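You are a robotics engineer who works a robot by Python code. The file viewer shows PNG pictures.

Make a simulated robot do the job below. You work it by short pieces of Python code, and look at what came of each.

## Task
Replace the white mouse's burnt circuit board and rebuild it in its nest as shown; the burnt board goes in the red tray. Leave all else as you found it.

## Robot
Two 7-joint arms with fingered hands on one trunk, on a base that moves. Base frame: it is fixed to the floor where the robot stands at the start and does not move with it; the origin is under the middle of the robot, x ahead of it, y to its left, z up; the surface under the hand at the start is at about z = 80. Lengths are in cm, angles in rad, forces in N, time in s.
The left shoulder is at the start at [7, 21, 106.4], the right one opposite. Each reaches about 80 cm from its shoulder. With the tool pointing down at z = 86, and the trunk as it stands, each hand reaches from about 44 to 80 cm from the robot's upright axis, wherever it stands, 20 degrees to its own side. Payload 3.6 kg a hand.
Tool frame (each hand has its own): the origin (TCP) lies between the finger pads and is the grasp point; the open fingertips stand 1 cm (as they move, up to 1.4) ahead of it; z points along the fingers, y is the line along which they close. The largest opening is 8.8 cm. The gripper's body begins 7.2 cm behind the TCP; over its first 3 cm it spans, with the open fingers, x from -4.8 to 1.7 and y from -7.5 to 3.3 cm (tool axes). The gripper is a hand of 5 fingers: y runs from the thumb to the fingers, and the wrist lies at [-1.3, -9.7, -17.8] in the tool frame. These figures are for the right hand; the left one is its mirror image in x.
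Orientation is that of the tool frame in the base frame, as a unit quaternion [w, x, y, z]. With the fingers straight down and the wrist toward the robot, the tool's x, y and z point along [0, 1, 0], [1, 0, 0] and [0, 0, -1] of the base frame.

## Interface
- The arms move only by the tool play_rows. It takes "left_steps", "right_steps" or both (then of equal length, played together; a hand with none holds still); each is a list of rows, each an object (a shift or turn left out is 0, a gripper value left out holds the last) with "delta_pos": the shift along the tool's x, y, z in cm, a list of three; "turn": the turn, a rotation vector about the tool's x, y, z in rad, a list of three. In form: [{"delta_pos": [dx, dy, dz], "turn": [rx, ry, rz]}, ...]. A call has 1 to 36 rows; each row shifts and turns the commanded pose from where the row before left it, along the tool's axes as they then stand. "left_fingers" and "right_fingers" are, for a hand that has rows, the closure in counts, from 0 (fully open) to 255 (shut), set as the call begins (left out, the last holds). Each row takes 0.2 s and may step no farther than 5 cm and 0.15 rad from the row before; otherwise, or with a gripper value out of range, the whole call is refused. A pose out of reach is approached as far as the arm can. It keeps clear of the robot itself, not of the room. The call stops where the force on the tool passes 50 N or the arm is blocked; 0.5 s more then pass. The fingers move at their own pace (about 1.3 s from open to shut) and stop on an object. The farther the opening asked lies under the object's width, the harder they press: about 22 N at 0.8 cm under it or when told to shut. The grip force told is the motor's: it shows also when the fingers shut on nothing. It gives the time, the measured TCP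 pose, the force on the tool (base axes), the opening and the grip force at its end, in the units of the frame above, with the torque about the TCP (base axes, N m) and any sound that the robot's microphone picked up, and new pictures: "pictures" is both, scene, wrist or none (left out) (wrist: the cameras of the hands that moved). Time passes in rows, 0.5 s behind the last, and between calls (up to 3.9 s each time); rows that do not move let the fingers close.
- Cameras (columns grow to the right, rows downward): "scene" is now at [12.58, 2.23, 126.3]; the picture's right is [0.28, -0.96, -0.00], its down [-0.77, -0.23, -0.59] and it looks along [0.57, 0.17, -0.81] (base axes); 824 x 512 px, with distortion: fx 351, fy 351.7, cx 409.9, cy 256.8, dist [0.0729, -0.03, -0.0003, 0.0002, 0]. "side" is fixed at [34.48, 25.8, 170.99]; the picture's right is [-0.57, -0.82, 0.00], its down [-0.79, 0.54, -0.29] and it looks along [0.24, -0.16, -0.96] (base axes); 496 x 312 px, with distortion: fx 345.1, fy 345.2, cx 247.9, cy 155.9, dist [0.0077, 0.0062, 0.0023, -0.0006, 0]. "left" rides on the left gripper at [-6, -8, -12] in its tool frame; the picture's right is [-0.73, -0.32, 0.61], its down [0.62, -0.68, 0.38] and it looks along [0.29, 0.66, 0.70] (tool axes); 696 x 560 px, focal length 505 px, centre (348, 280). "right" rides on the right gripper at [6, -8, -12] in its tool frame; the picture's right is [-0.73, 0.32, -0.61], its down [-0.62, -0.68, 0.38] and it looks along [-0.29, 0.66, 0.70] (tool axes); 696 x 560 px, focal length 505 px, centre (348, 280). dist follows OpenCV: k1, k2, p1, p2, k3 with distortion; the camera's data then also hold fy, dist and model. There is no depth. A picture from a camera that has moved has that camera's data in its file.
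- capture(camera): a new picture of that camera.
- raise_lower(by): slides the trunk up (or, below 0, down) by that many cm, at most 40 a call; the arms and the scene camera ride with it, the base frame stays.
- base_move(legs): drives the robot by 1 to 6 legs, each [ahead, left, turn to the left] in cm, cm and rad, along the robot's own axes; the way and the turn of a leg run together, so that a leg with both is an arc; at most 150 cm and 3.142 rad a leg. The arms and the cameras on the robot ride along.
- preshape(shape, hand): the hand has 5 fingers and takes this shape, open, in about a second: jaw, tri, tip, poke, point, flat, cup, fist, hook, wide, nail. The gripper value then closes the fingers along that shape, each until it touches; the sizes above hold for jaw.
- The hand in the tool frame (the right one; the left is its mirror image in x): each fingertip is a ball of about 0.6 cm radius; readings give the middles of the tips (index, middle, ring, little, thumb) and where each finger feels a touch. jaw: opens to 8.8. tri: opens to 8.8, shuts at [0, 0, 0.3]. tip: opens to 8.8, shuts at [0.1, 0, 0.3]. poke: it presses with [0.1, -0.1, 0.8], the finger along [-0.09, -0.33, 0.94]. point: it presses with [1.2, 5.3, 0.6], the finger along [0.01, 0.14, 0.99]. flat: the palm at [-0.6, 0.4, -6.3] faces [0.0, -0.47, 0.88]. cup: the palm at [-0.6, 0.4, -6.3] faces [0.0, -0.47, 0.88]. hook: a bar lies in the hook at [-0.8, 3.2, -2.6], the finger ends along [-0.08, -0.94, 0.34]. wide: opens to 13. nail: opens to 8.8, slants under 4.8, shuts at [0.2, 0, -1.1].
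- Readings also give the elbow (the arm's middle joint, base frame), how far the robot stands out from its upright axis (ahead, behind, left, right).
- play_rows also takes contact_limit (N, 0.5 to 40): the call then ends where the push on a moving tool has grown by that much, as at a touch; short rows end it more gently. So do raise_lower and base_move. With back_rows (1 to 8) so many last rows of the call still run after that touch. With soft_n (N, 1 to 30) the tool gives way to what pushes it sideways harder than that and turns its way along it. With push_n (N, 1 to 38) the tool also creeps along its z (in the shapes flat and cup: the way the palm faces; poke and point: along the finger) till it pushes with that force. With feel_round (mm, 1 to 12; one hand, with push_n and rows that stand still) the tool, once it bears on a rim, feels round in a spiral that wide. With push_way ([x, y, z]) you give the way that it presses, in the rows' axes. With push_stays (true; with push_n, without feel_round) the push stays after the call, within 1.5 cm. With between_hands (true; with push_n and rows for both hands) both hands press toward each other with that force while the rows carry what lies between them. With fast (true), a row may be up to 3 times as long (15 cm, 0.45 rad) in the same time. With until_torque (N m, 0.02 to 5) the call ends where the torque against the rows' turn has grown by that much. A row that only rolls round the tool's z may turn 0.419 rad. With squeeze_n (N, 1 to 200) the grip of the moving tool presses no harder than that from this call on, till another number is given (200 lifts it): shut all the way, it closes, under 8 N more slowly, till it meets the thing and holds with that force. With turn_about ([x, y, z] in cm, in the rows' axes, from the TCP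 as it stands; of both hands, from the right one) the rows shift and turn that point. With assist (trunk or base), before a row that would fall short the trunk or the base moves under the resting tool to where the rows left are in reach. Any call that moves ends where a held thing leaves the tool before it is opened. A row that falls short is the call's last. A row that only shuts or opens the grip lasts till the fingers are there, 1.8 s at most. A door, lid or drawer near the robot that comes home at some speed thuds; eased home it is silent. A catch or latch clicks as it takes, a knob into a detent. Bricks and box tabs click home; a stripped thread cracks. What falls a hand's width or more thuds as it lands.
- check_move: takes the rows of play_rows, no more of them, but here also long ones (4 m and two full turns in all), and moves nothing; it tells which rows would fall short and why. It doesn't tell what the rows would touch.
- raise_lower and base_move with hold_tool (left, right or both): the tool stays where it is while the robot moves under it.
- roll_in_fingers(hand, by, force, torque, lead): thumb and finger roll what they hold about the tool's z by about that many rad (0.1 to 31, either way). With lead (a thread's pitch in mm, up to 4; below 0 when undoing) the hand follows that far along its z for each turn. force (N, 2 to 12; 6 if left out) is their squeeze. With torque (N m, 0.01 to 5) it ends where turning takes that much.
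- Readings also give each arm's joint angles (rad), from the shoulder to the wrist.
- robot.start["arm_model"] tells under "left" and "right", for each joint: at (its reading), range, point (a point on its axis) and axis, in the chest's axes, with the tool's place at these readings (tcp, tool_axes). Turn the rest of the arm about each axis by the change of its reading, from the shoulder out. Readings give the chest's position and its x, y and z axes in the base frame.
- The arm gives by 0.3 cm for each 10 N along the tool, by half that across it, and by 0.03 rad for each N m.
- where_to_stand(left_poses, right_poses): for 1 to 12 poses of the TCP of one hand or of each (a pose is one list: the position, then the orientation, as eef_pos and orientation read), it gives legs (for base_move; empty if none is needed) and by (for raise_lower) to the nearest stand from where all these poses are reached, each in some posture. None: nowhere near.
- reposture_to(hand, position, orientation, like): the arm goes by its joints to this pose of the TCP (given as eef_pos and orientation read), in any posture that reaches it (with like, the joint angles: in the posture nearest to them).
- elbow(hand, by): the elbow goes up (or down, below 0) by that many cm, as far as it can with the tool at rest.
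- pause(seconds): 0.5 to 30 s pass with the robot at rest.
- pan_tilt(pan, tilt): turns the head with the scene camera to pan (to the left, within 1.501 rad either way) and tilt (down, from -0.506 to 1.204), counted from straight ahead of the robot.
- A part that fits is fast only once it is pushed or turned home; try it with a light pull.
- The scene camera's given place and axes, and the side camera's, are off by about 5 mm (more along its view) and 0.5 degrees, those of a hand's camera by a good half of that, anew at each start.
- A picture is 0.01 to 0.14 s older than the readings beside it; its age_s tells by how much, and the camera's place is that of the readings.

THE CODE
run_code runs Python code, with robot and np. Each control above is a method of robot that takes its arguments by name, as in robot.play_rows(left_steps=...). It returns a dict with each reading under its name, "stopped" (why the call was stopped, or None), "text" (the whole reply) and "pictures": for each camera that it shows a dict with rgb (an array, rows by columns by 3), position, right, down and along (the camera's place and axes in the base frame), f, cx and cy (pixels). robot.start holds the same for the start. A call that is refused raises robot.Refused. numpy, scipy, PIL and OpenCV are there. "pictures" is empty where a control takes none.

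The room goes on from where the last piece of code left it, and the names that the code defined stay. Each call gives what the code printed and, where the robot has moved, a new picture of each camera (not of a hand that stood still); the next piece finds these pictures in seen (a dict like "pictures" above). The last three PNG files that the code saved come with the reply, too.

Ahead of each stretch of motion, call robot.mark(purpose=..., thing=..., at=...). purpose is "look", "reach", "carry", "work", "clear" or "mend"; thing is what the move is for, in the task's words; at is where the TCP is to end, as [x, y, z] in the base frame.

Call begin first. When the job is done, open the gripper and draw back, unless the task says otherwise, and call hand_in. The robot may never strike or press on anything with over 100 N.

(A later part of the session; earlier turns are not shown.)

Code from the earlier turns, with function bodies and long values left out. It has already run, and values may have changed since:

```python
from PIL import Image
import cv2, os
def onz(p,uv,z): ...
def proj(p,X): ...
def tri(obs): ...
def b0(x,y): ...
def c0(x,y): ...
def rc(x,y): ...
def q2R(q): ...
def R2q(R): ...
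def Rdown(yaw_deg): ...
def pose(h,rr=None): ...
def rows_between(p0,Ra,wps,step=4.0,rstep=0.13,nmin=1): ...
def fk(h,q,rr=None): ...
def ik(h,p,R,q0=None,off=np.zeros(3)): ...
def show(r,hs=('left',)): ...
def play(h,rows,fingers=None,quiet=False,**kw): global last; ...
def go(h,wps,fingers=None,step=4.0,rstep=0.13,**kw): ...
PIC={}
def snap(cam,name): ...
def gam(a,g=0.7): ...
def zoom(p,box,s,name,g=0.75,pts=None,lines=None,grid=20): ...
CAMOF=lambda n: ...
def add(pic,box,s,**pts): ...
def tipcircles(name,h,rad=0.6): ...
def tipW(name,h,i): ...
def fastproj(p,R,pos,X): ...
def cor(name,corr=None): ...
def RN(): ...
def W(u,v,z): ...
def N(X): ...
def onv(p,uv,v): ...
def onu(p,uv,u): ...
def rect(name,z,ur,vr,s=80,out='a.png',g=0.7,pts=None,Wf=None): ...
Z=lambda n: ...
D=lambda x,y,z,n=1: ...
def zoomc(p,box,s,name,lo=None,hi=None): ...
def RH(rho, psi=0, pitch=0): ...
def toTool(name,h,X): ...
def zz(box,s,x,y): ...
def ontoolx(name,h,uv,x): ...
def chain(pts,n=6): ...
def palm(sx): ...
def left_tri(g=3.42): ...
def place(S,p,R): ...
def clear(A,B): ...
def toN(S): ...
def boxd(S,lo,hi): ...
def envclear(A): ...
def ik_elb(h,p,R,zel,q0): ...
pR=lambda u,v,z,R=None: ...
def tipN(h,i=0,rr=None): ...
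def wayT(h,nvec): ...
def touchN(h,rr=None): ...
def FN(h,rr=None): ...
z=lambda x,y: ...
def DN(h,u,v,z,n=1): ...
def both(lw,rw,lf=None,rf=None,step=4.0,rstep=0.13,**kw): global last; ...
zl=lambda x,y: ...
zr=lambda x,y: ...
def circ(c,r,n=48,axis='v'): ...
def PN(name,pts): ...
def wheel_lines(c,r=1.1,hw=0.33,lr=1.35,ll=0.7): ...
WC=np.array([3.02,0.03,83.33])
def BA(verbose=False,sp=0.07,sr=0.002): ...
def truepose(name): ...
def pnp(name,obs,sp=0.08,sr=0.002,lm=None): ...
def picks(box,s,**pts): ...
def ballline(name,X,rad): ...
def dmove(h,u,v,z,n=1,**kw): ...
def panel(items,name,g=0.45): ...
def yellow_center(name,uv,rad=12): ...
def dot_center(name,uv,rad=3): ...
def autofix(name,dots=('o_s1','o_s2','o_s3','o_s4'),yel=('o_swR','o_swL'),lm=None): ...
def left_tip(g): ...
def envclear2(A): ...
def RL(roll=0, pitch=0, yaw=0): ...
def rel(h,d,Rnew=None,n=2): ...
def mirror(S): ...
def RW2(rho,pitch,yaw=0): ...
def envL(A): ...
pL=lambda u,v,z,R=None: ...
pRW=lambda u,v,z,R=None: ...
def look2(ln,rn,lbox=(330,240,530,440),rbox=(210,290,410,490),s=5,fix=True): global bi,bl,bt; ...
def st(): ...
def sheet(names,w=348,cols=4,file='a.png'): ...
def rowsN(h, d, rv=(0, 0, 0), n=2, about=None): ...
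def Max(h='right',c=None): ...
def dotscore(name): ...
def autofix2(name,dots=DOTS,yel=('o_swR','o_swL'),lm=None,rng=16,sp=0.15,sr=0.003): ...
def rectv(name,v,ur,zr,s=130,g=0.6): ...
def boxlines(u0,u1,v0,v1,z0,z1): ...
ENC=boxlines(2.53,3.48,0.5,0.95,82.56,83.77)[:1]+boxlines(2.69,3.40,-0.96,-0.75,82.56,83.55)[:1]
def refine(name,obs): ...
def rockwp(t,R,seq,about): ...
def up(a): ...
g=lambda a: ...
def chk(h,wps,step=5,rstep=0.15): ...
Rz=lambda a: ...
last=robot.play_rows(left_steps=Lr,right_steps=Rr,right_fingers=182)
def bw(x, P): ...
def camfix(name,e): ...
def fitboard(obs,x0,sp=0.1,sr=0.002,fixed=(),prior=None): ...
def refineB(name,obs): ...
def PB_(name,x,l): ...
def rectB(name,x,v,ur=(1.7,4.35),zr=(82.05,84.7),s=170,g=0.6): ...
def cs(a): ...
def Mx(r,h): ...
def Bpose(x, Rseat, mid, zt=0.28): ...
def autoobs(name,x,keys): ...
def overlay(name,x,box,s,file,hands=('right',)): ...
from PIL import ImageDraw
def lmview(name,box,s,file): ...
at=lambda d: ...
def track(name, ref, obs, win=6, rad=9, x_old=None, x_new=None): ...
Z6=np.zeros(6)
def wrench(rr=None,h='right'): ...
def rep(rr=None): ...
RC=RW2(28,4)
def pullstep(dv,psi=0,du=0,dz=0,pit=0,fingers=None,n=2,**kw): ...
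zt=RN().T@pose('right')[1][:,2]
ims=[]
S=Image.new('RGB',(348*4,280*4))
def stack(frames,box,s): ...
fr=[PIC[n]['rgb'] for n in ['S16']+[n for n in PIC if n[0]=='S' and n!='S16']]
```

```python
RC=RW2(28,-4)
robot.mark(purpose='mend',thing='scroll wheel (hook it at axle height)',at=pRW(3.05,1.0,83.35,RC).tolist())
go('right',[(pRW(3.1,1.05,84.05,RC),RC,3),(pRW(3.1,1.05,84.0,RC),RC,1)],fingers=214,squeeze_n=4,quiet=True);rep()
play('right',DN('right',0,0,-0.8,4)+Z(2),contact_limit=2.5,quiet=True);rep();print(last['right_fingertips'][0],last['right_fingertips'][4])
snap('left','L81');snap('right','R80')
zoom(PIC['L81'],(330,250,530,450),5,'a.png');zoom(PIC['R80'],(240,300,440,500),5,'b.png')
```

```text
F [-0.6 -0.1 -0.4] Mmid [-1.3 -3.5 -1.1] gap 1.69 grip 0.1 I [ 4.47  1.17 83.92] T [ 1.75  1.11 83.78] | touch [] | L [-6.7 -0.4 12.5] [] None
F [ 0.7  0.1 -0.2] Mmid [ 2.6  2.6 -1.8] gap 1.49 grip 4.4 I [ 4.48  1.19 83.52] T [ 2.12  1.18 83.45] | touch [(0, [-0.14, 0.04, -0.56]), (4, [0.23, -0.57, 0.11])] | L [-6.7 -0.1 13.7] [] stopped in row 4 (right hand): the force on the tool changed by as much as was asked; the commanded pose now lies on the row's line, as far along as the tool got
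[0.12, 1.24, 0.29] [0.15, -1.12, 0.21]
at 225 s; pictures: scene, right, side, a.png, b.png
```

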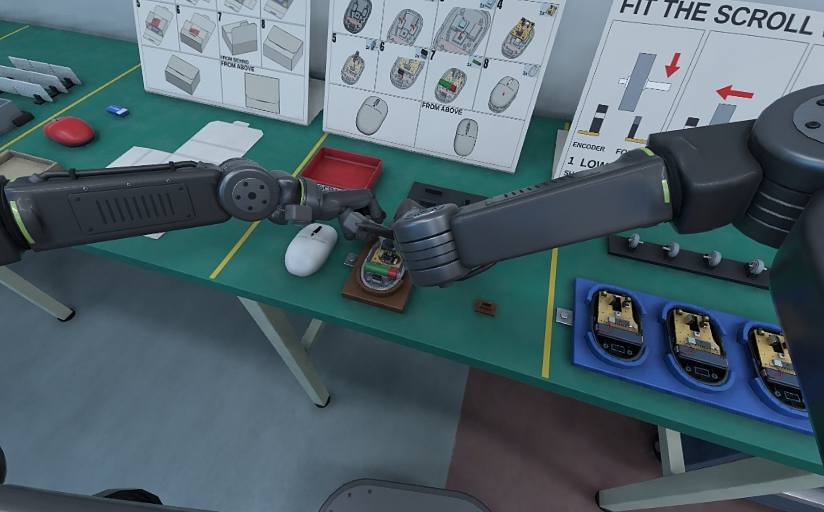

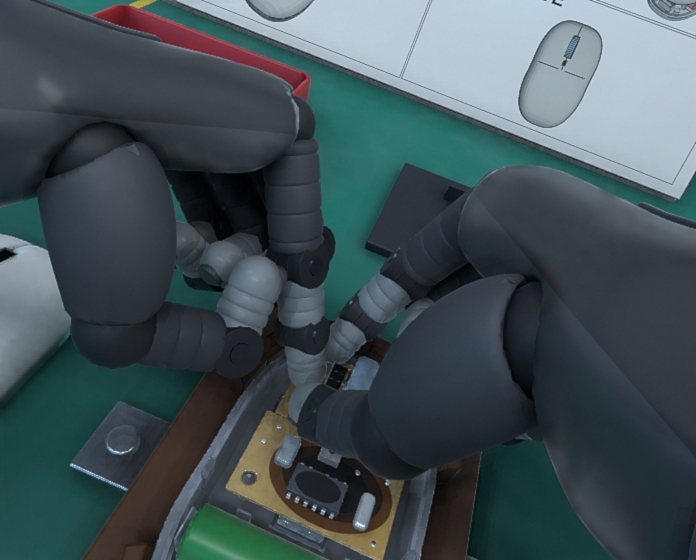

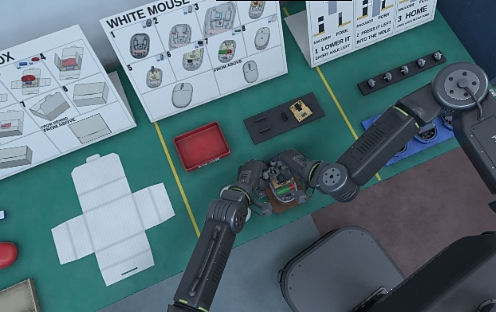

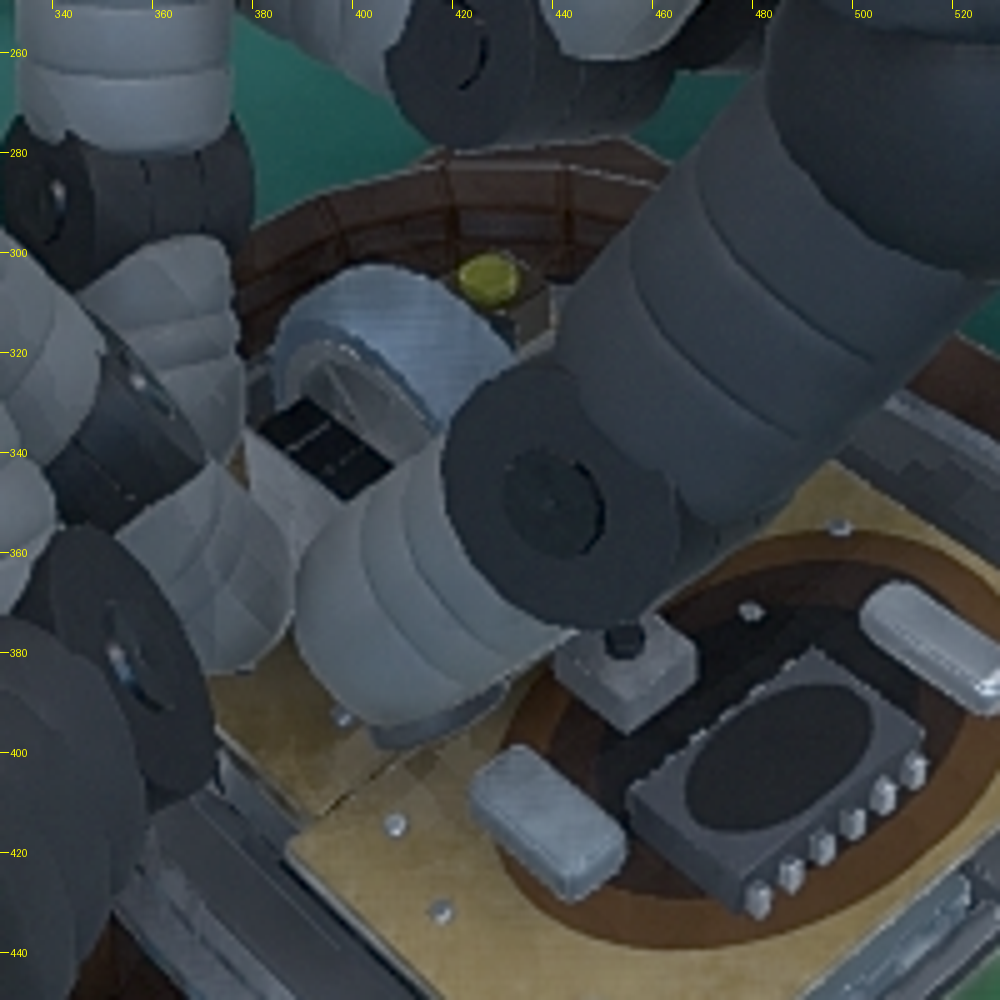

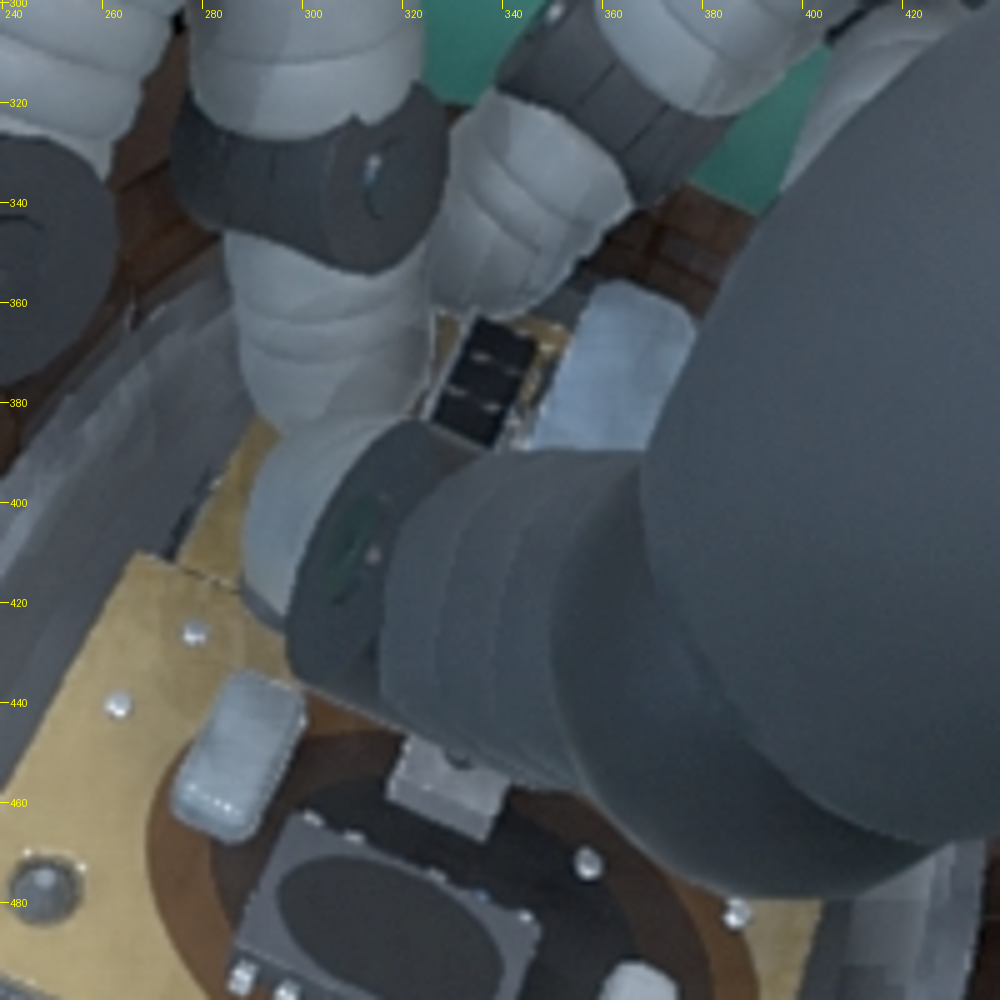

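```python
robot.mark(purpose='work',thing='scroll wheel (pull it out of the burnt board)',at=W(3.1,0.1,83.5).tolist())
pullstep(-0.45,0,0,-0.15,fingers=255,squeeze_n=3,n=3)
pullstep(-0.45,5,0,-0.05,n=2)
snap('left','L82');snap('right','R81')
zoom(PIC['L82'],(330,250,530,450),5,'a.png');zoom(PIC['R81'],(240,300,440,500),5,'b.png')
```

```text
F [0.9 3.9 0.7] Mmid [-0.2  3.3 -1.1] gap 1.55 grip 2.9 I [ 4.45  0.95 83.29] T [ 2.12  1.13 83.39] | touch [(0, [-0.02, 0.12, -0.11]), (4, [-0.06, -0.58, 0.28])] | L [-5.9 -1.1 13.8] [] None
    tips [-0.01, 1.22, 0.35] [0.26, -1.1, 0.22]
F [ 0.8 12.1  0.7] Mmid [-3.9 -0.5  2.2] gap 1.56 grip 3.6 I [ 4.34  0.86 83.4 ] T [ 1.93  1.15 83.45] | touch [(0, [-0.06, -0.35, 0.2]), (4, [0.14, -0.55, 0.22])] | L [-6.4 -3.  14.1] [] None
    tips [0.06, 1.21, 0.27] [0.63, -1.15, 0.23]
at 227 s; pictures: scene, right, side, a.png, b.png
```

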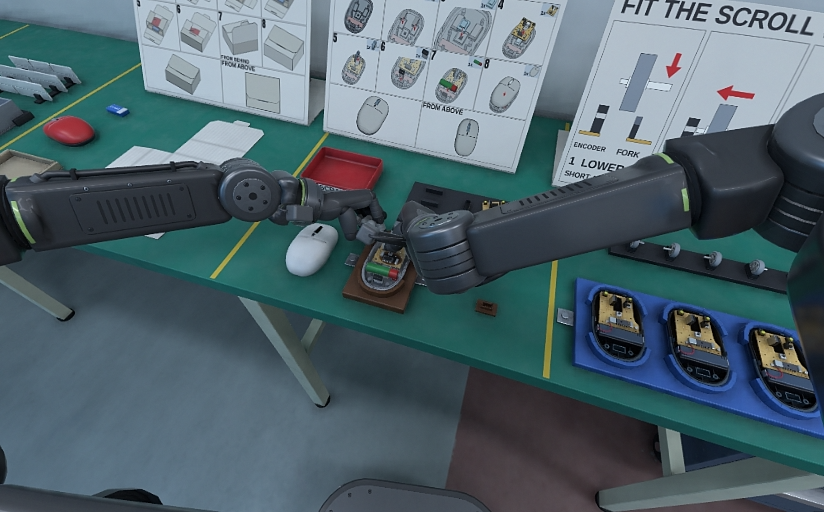

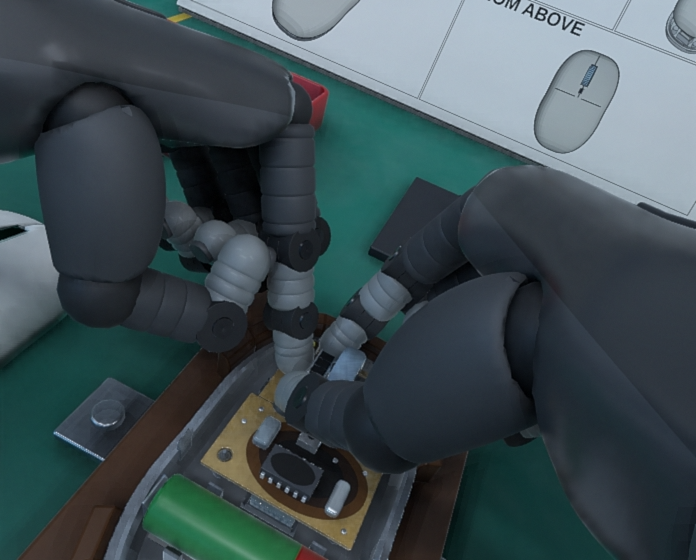

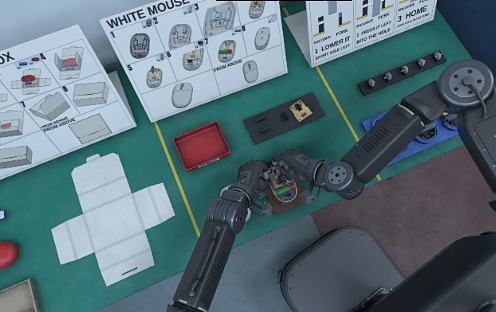

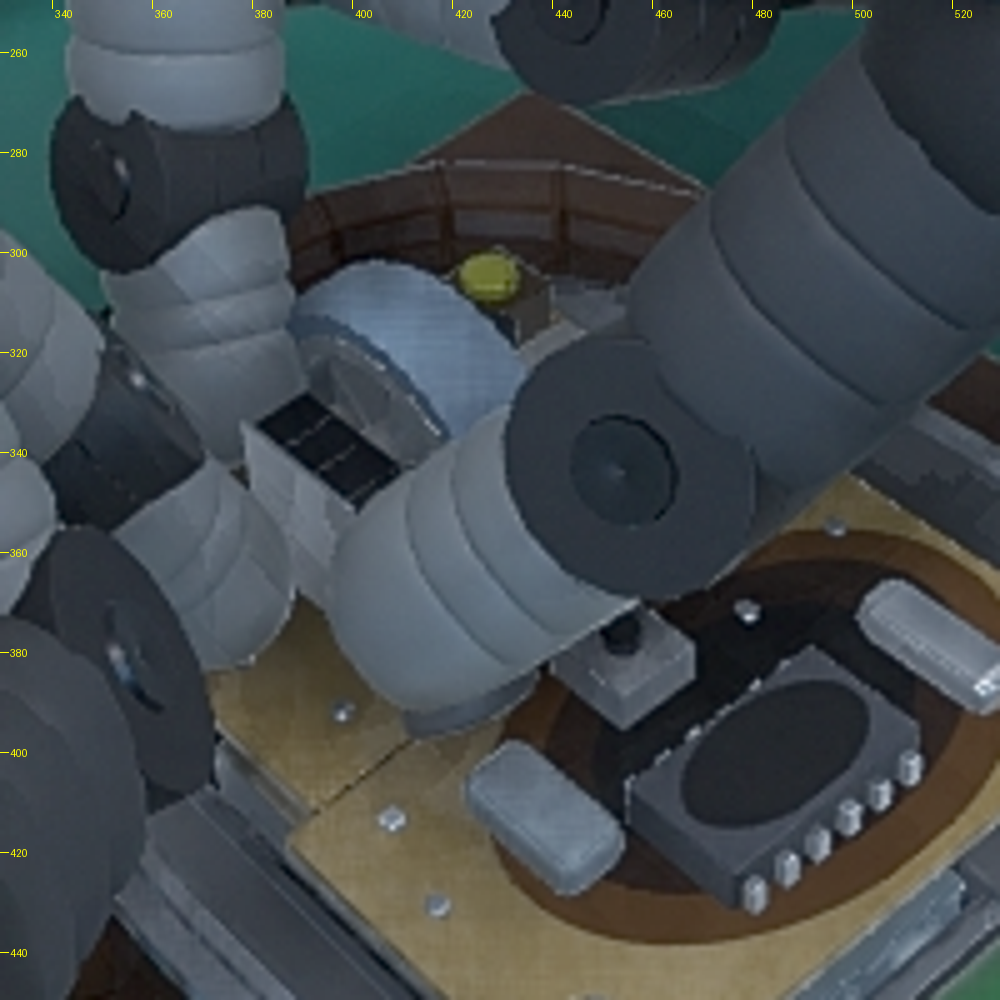

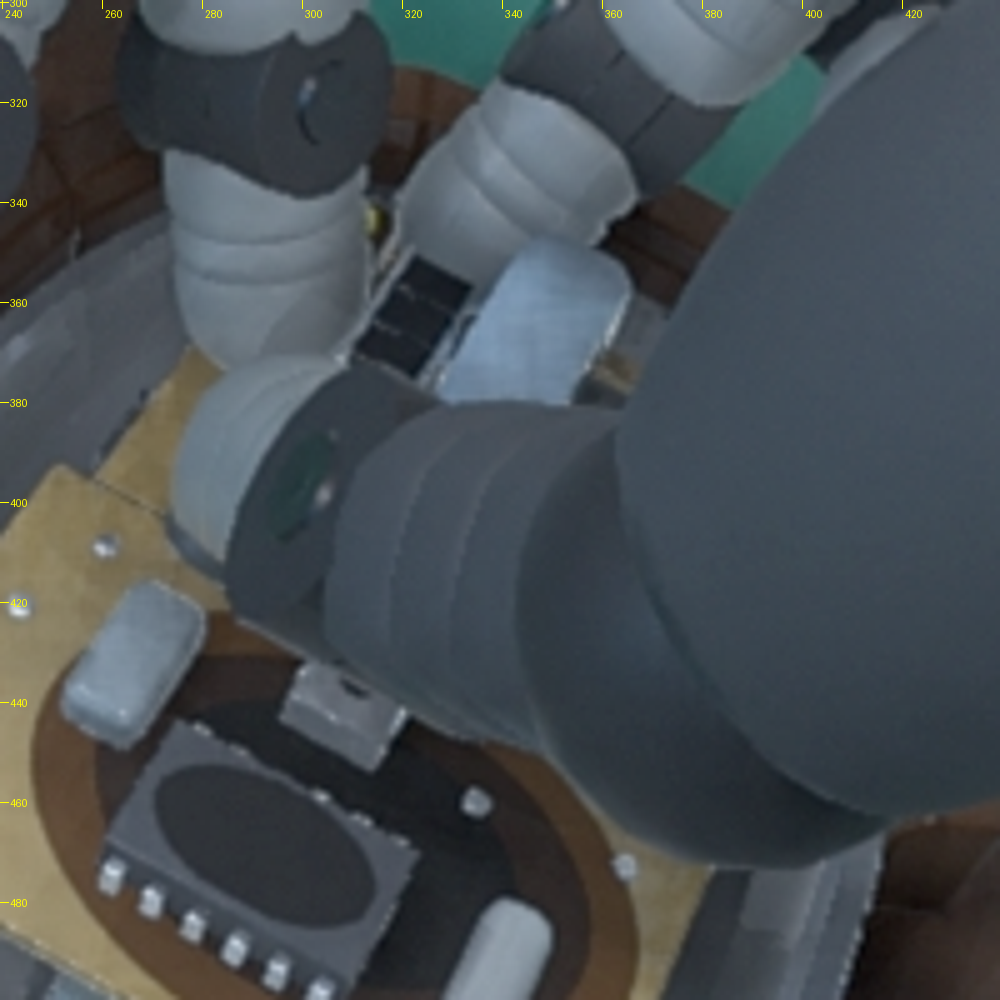

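```python
pullstep(-0.45,5,0,-0.1,n=2,squeeze_n=6)
snap('left','L83');snap('right','R82')
zoom(PIC['L83'],(330,250,530,450),5,'a.png');zoom(PIC['R82'],(240,300,440,500),5,'b.png')
```

```text
F [-0.3 19.9  2. ] Mmid [-4.2 -0.8  1. ] gap 1.52 grip 6.5 I [ 4.19  0.74 83.54] T [ 1.89  0.96 83.7 ] | touch [(0, [-0.01, -0.42, 0.08]), (4, [0.06, -0.55, 0.0])] | L [-7.1 -4.3 14.5] [] None
    tips [0.18, 1.25, 0.26] [0.92, -0.94, 0.09]
at 228 s; pictures: scene, right, side, a.png, b.png
```

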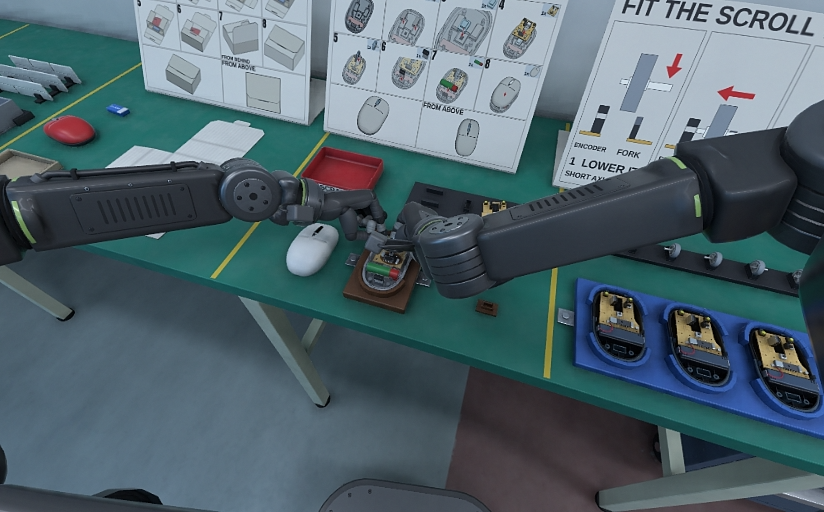

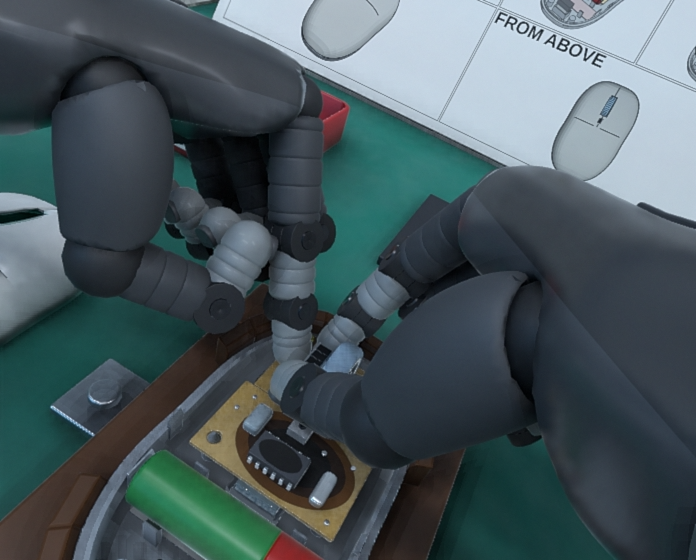

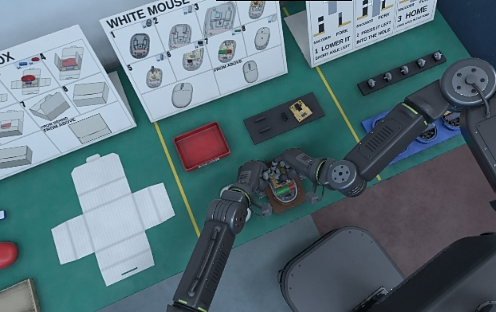

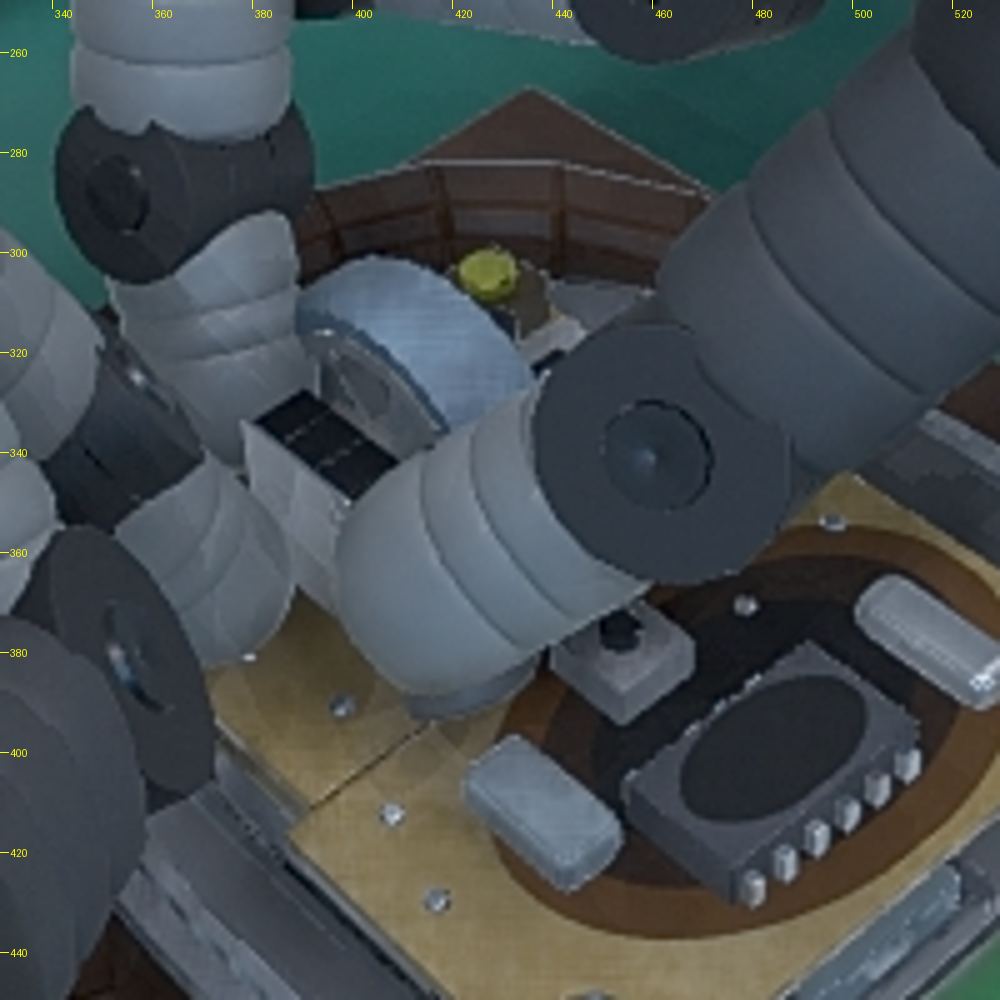

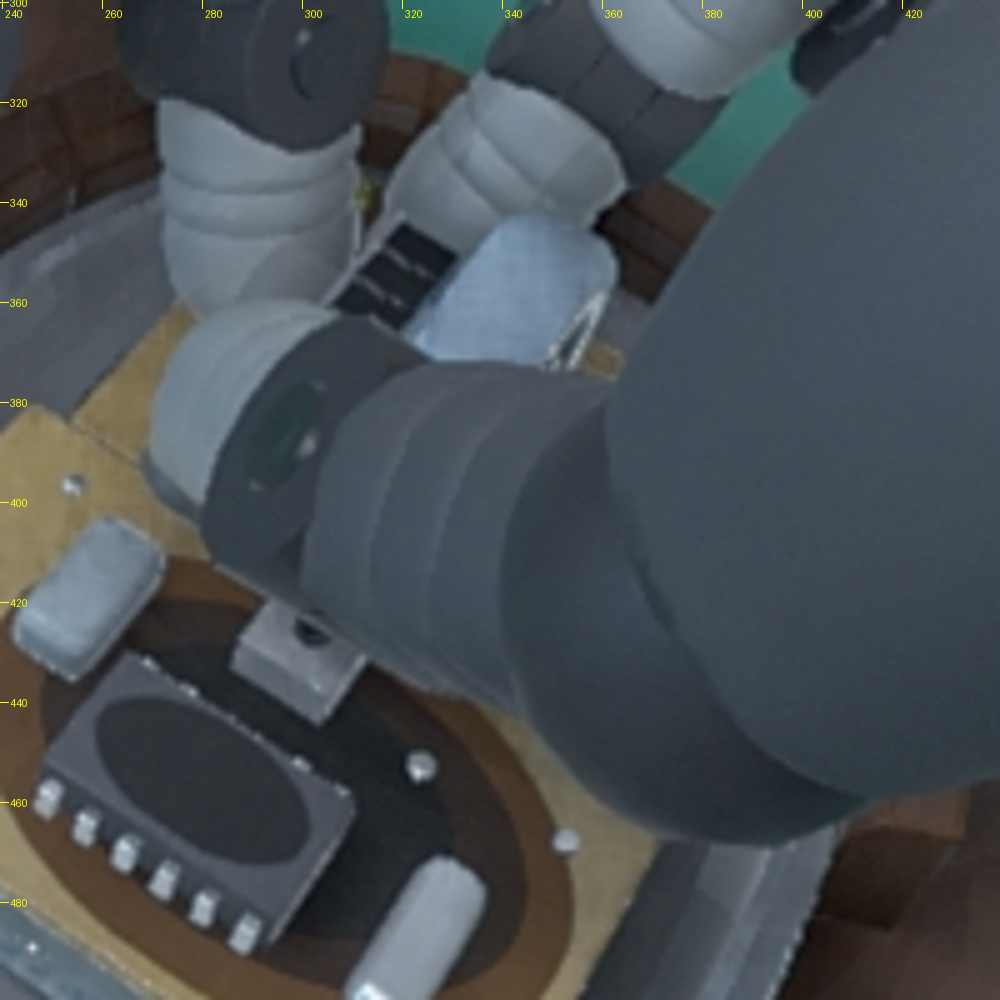

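```python
def heard(rr=None): return [l for l in (rr or last)['text'].split('\n') if 'heard' in l]
for k in range(2):
    F,M=wrench()
    pullstep(-0.42,float(np.clip(3.5+0.4*M[2],0,7)),float(np.clip(F[0]/40,-0.08,0.08)),float(np.clip((F[2]-0.18*(F[1]+7))/25,-0.15,0.1)),n=2,squeeze_n=7+k)
    if heard() or FN('right')[1]<F[1]+1: break
snap('left','L84');snap('right','R83')
zoom(PIC['L84'],(330,250,530,450),5,'a.png');zoom(PIC['R83'],(240,300,440,500),5,'b.png')
```

```text
F [-0.9 28.3  3.8] Mmid [-4.  -0.5  7.7] gap 1.52 grip 7.2 I [ 4.34  0.62 83.44] T [ 1.98  0.89 83.72] | touch [(0, [-0.14, -0.2, 0.2]), (4, [0.18, -0.54, 0.02])] | L [-6.6 -5.3 14.9] [] None
    tips [0.15, 1.42, 0.29] [1.16, -0.74, 0.04]
F [-2.2 32.1  4.3] Mmid [-6.6  3.  10.6] gap 1.3 grip 8.0 I [ 4.08  0.11 83.15] T [ 1.79  0.47 83.72] | touch [(0, [0.04, -0.17, 0.49]), (4, [0.26, -0.42, -0.03])] | L [-7.3 -4.6 14.6] [] None
    tips [0.04, 1.37, 0.42] [1.46, -0.5, -0.05]
at 230 s; pictures: scene, right, side, a.png, b.png
```

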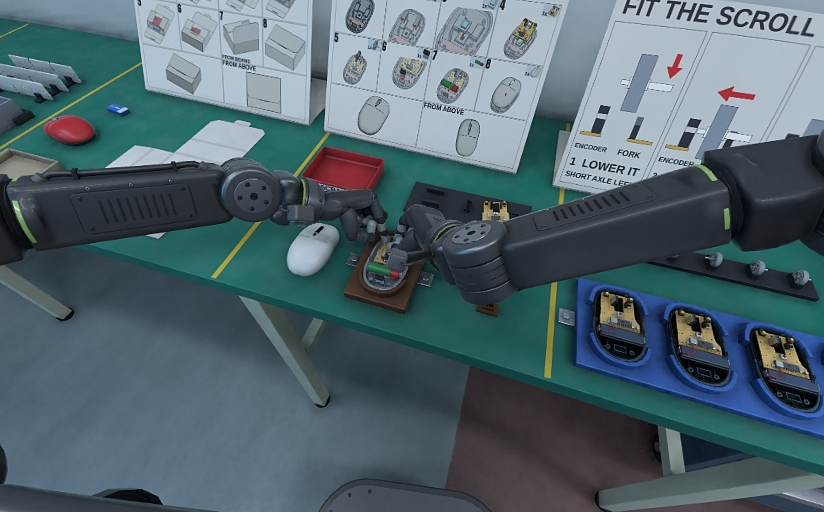

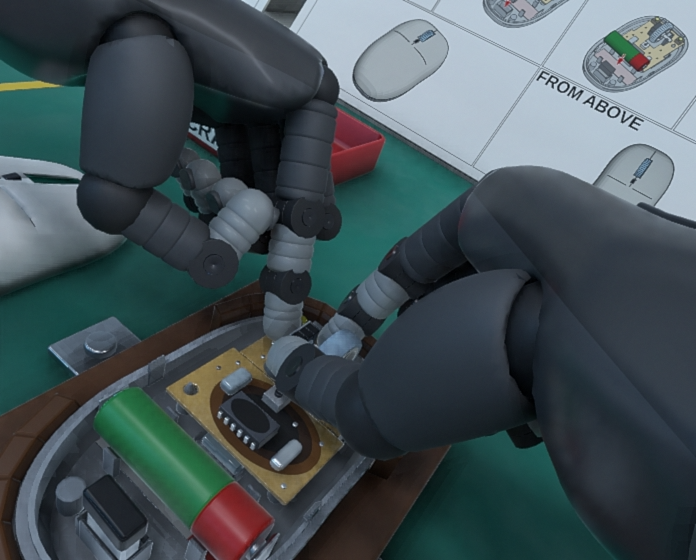

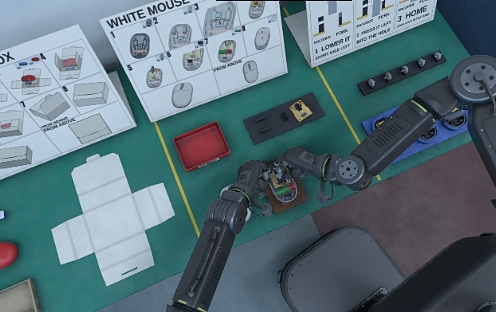

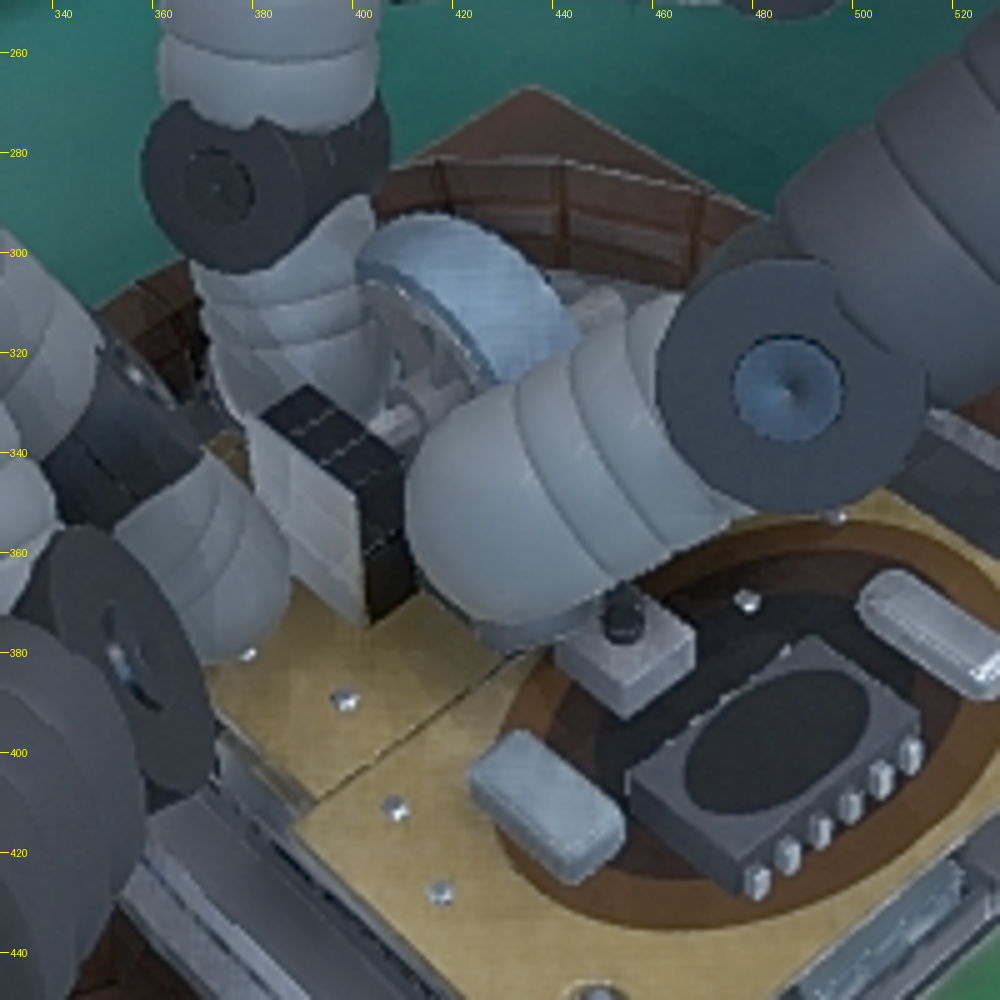

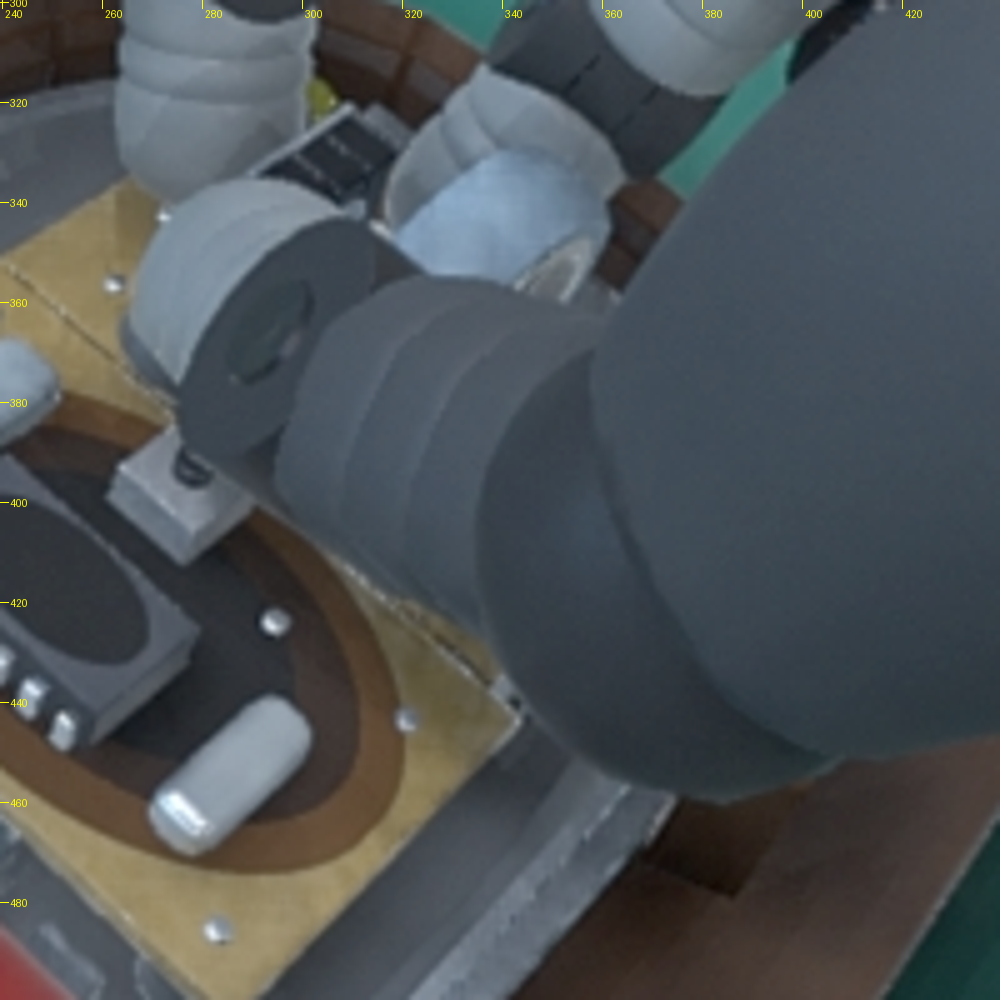

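```python
oL=refineB('L84',picks((330,250),5,l1=(345,700),l2=(397,808),l3=(441,892),s2=(747,601),s4=(836,515),stL=(295,830),dpi=(622,612)))
oL.update(at(picks((330,250),5,nFR=(533,86))))
print(pnp('L84',{('o_'+k if not k.startswith('@') else k[1:]):v for k,v in oL.items()},sp=0.2,sr=0.004))
L=[PB_('L84',Z6,l) for l in wheel_lines(np.array(WC)+[0,-0.45,0],1.08,0.32,ll=0.95)]+[PB_('L84',Z6,l) for l in ENC]
zoom(PIC['L84'],(370,280,470,380),10,'a.png',g=0.6,lines=L)
zoom(PIC['L84'],(370,280,470,380),10,'b.png',g=0.6)
snap('side','D4');snap('scene','S17')
zoom(PIC['S17'],(350,215,440,305),10,'c.png')
```

```text
{'o_l1': [-0.0, -0.3], 'o_l2': [0.6, -0.6], 'o_l3': [1.5, 0.3], 'o_s2': [-0.3, -0.4], 'o_s4': [-0.8, 0.2], 'o_stL': [-0.8, 0.3], 'o_dpi': [0.2, 2.7], 'nFR': [0.0, -0.3]}
at 230 s; pictures: a.png, b.png, c.png
```

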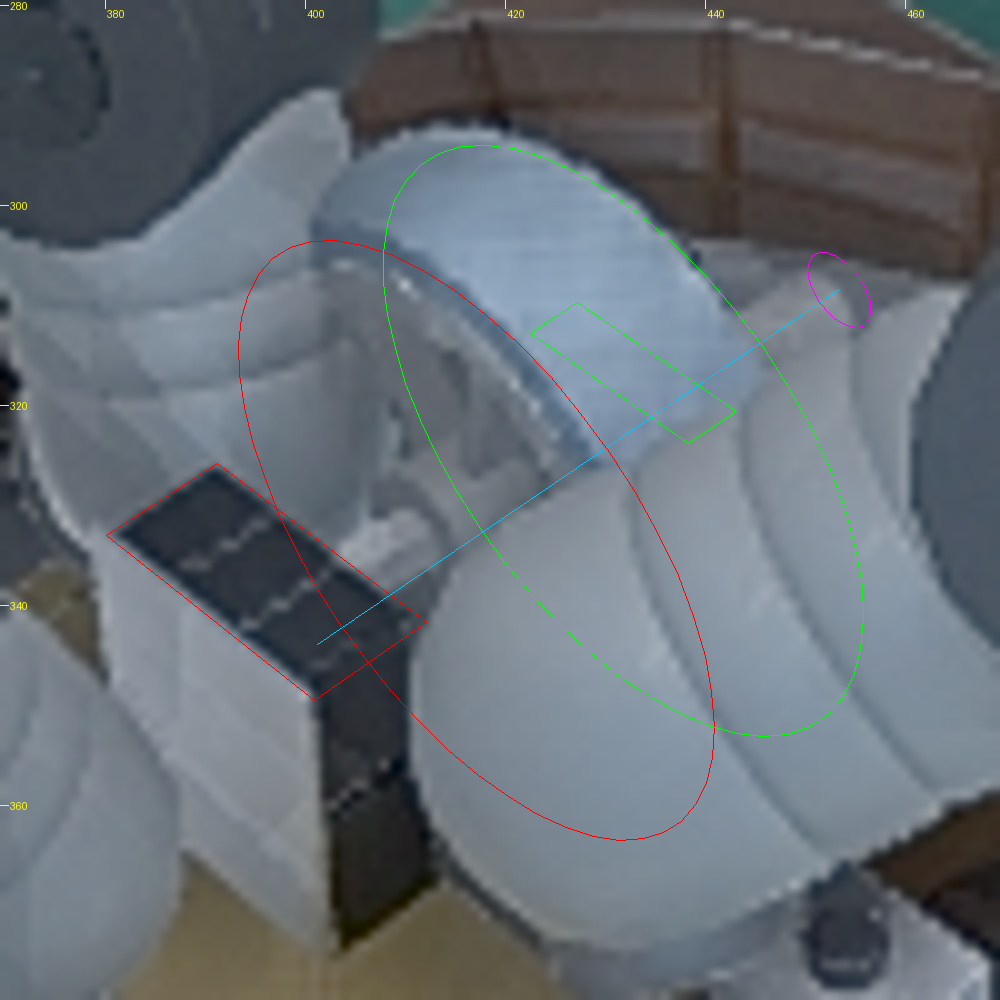

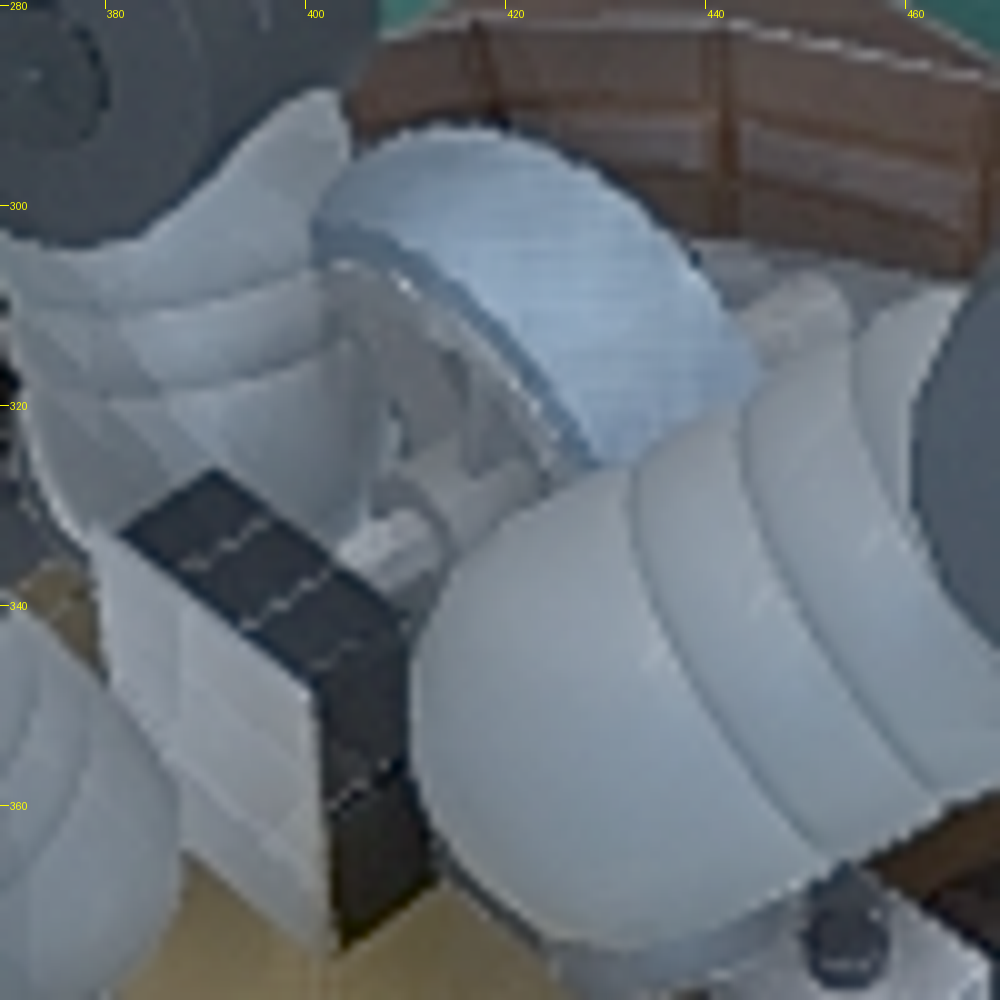

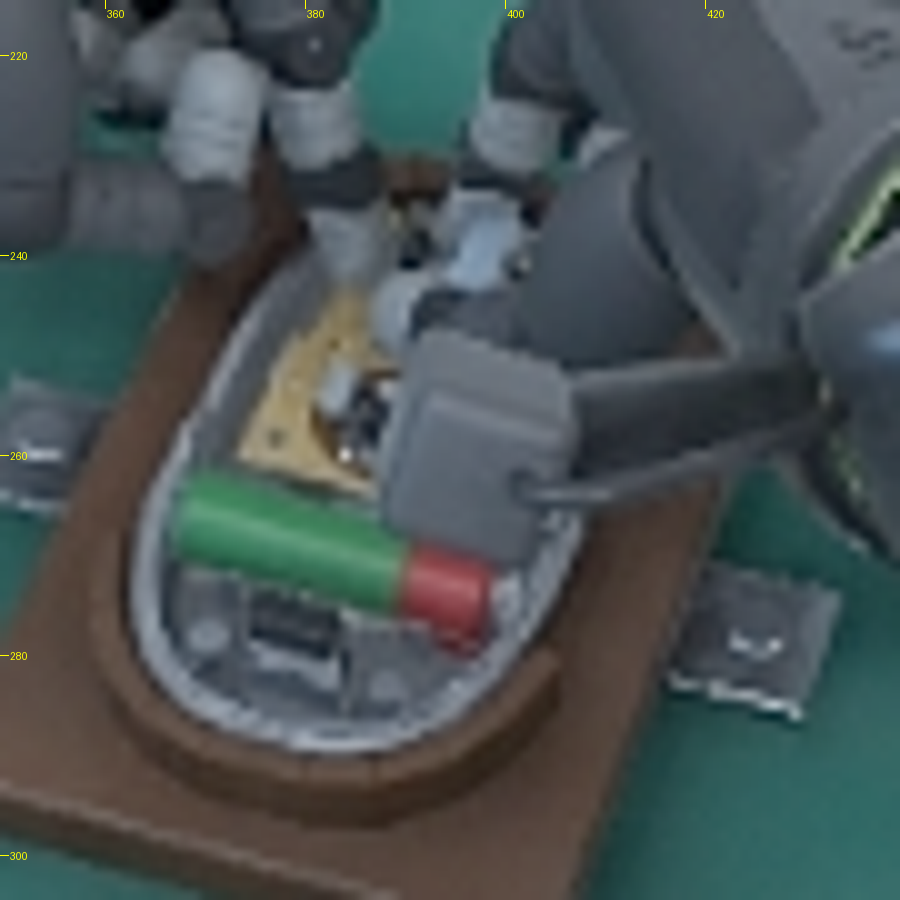

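```python
robot.mark(purpose='work',thing='scroll wheel (ease off, then grip its tread)',at=W(3.1,0.5,83.6).tolist())
zt=RN().T@pose('right')[1][:,2]
play('right',rowsN('right',(0.0,1.45,0.25),20.5*zt,5,about=tipN('right',0))+Z(2),quiet=True,squeeze_n=3);rep()
print(last['right_fingertips'][0],last['right_fingertips'][4])
snap('left','L85');snap('right','R84')
zoom(PIC['L85'],(350,270,490,410),7,'a.png',g=0.6);zoom(PIC['R84'],(260,310,400,450),7,'b.png')
```

```text
F [-1.3 -0.7  2.4] Mmid [ 1.3  1.2 -2.4] gap 0.97 grip 3.0 I [ 4.07  0.41 83.41] T [ 2.19  0.55 83.5 ] | touch [(0, [-0.34, 0.02, -0.06]), (4, [-0.02, -0.43, -0.09])] | L [-6.4  2.6 12.5] [] None
[0.09, 0.92, 0.29] [0.31, -0.95, 0.16]
at 232 s; pictures: scene, right, side, a.png, b.png
```

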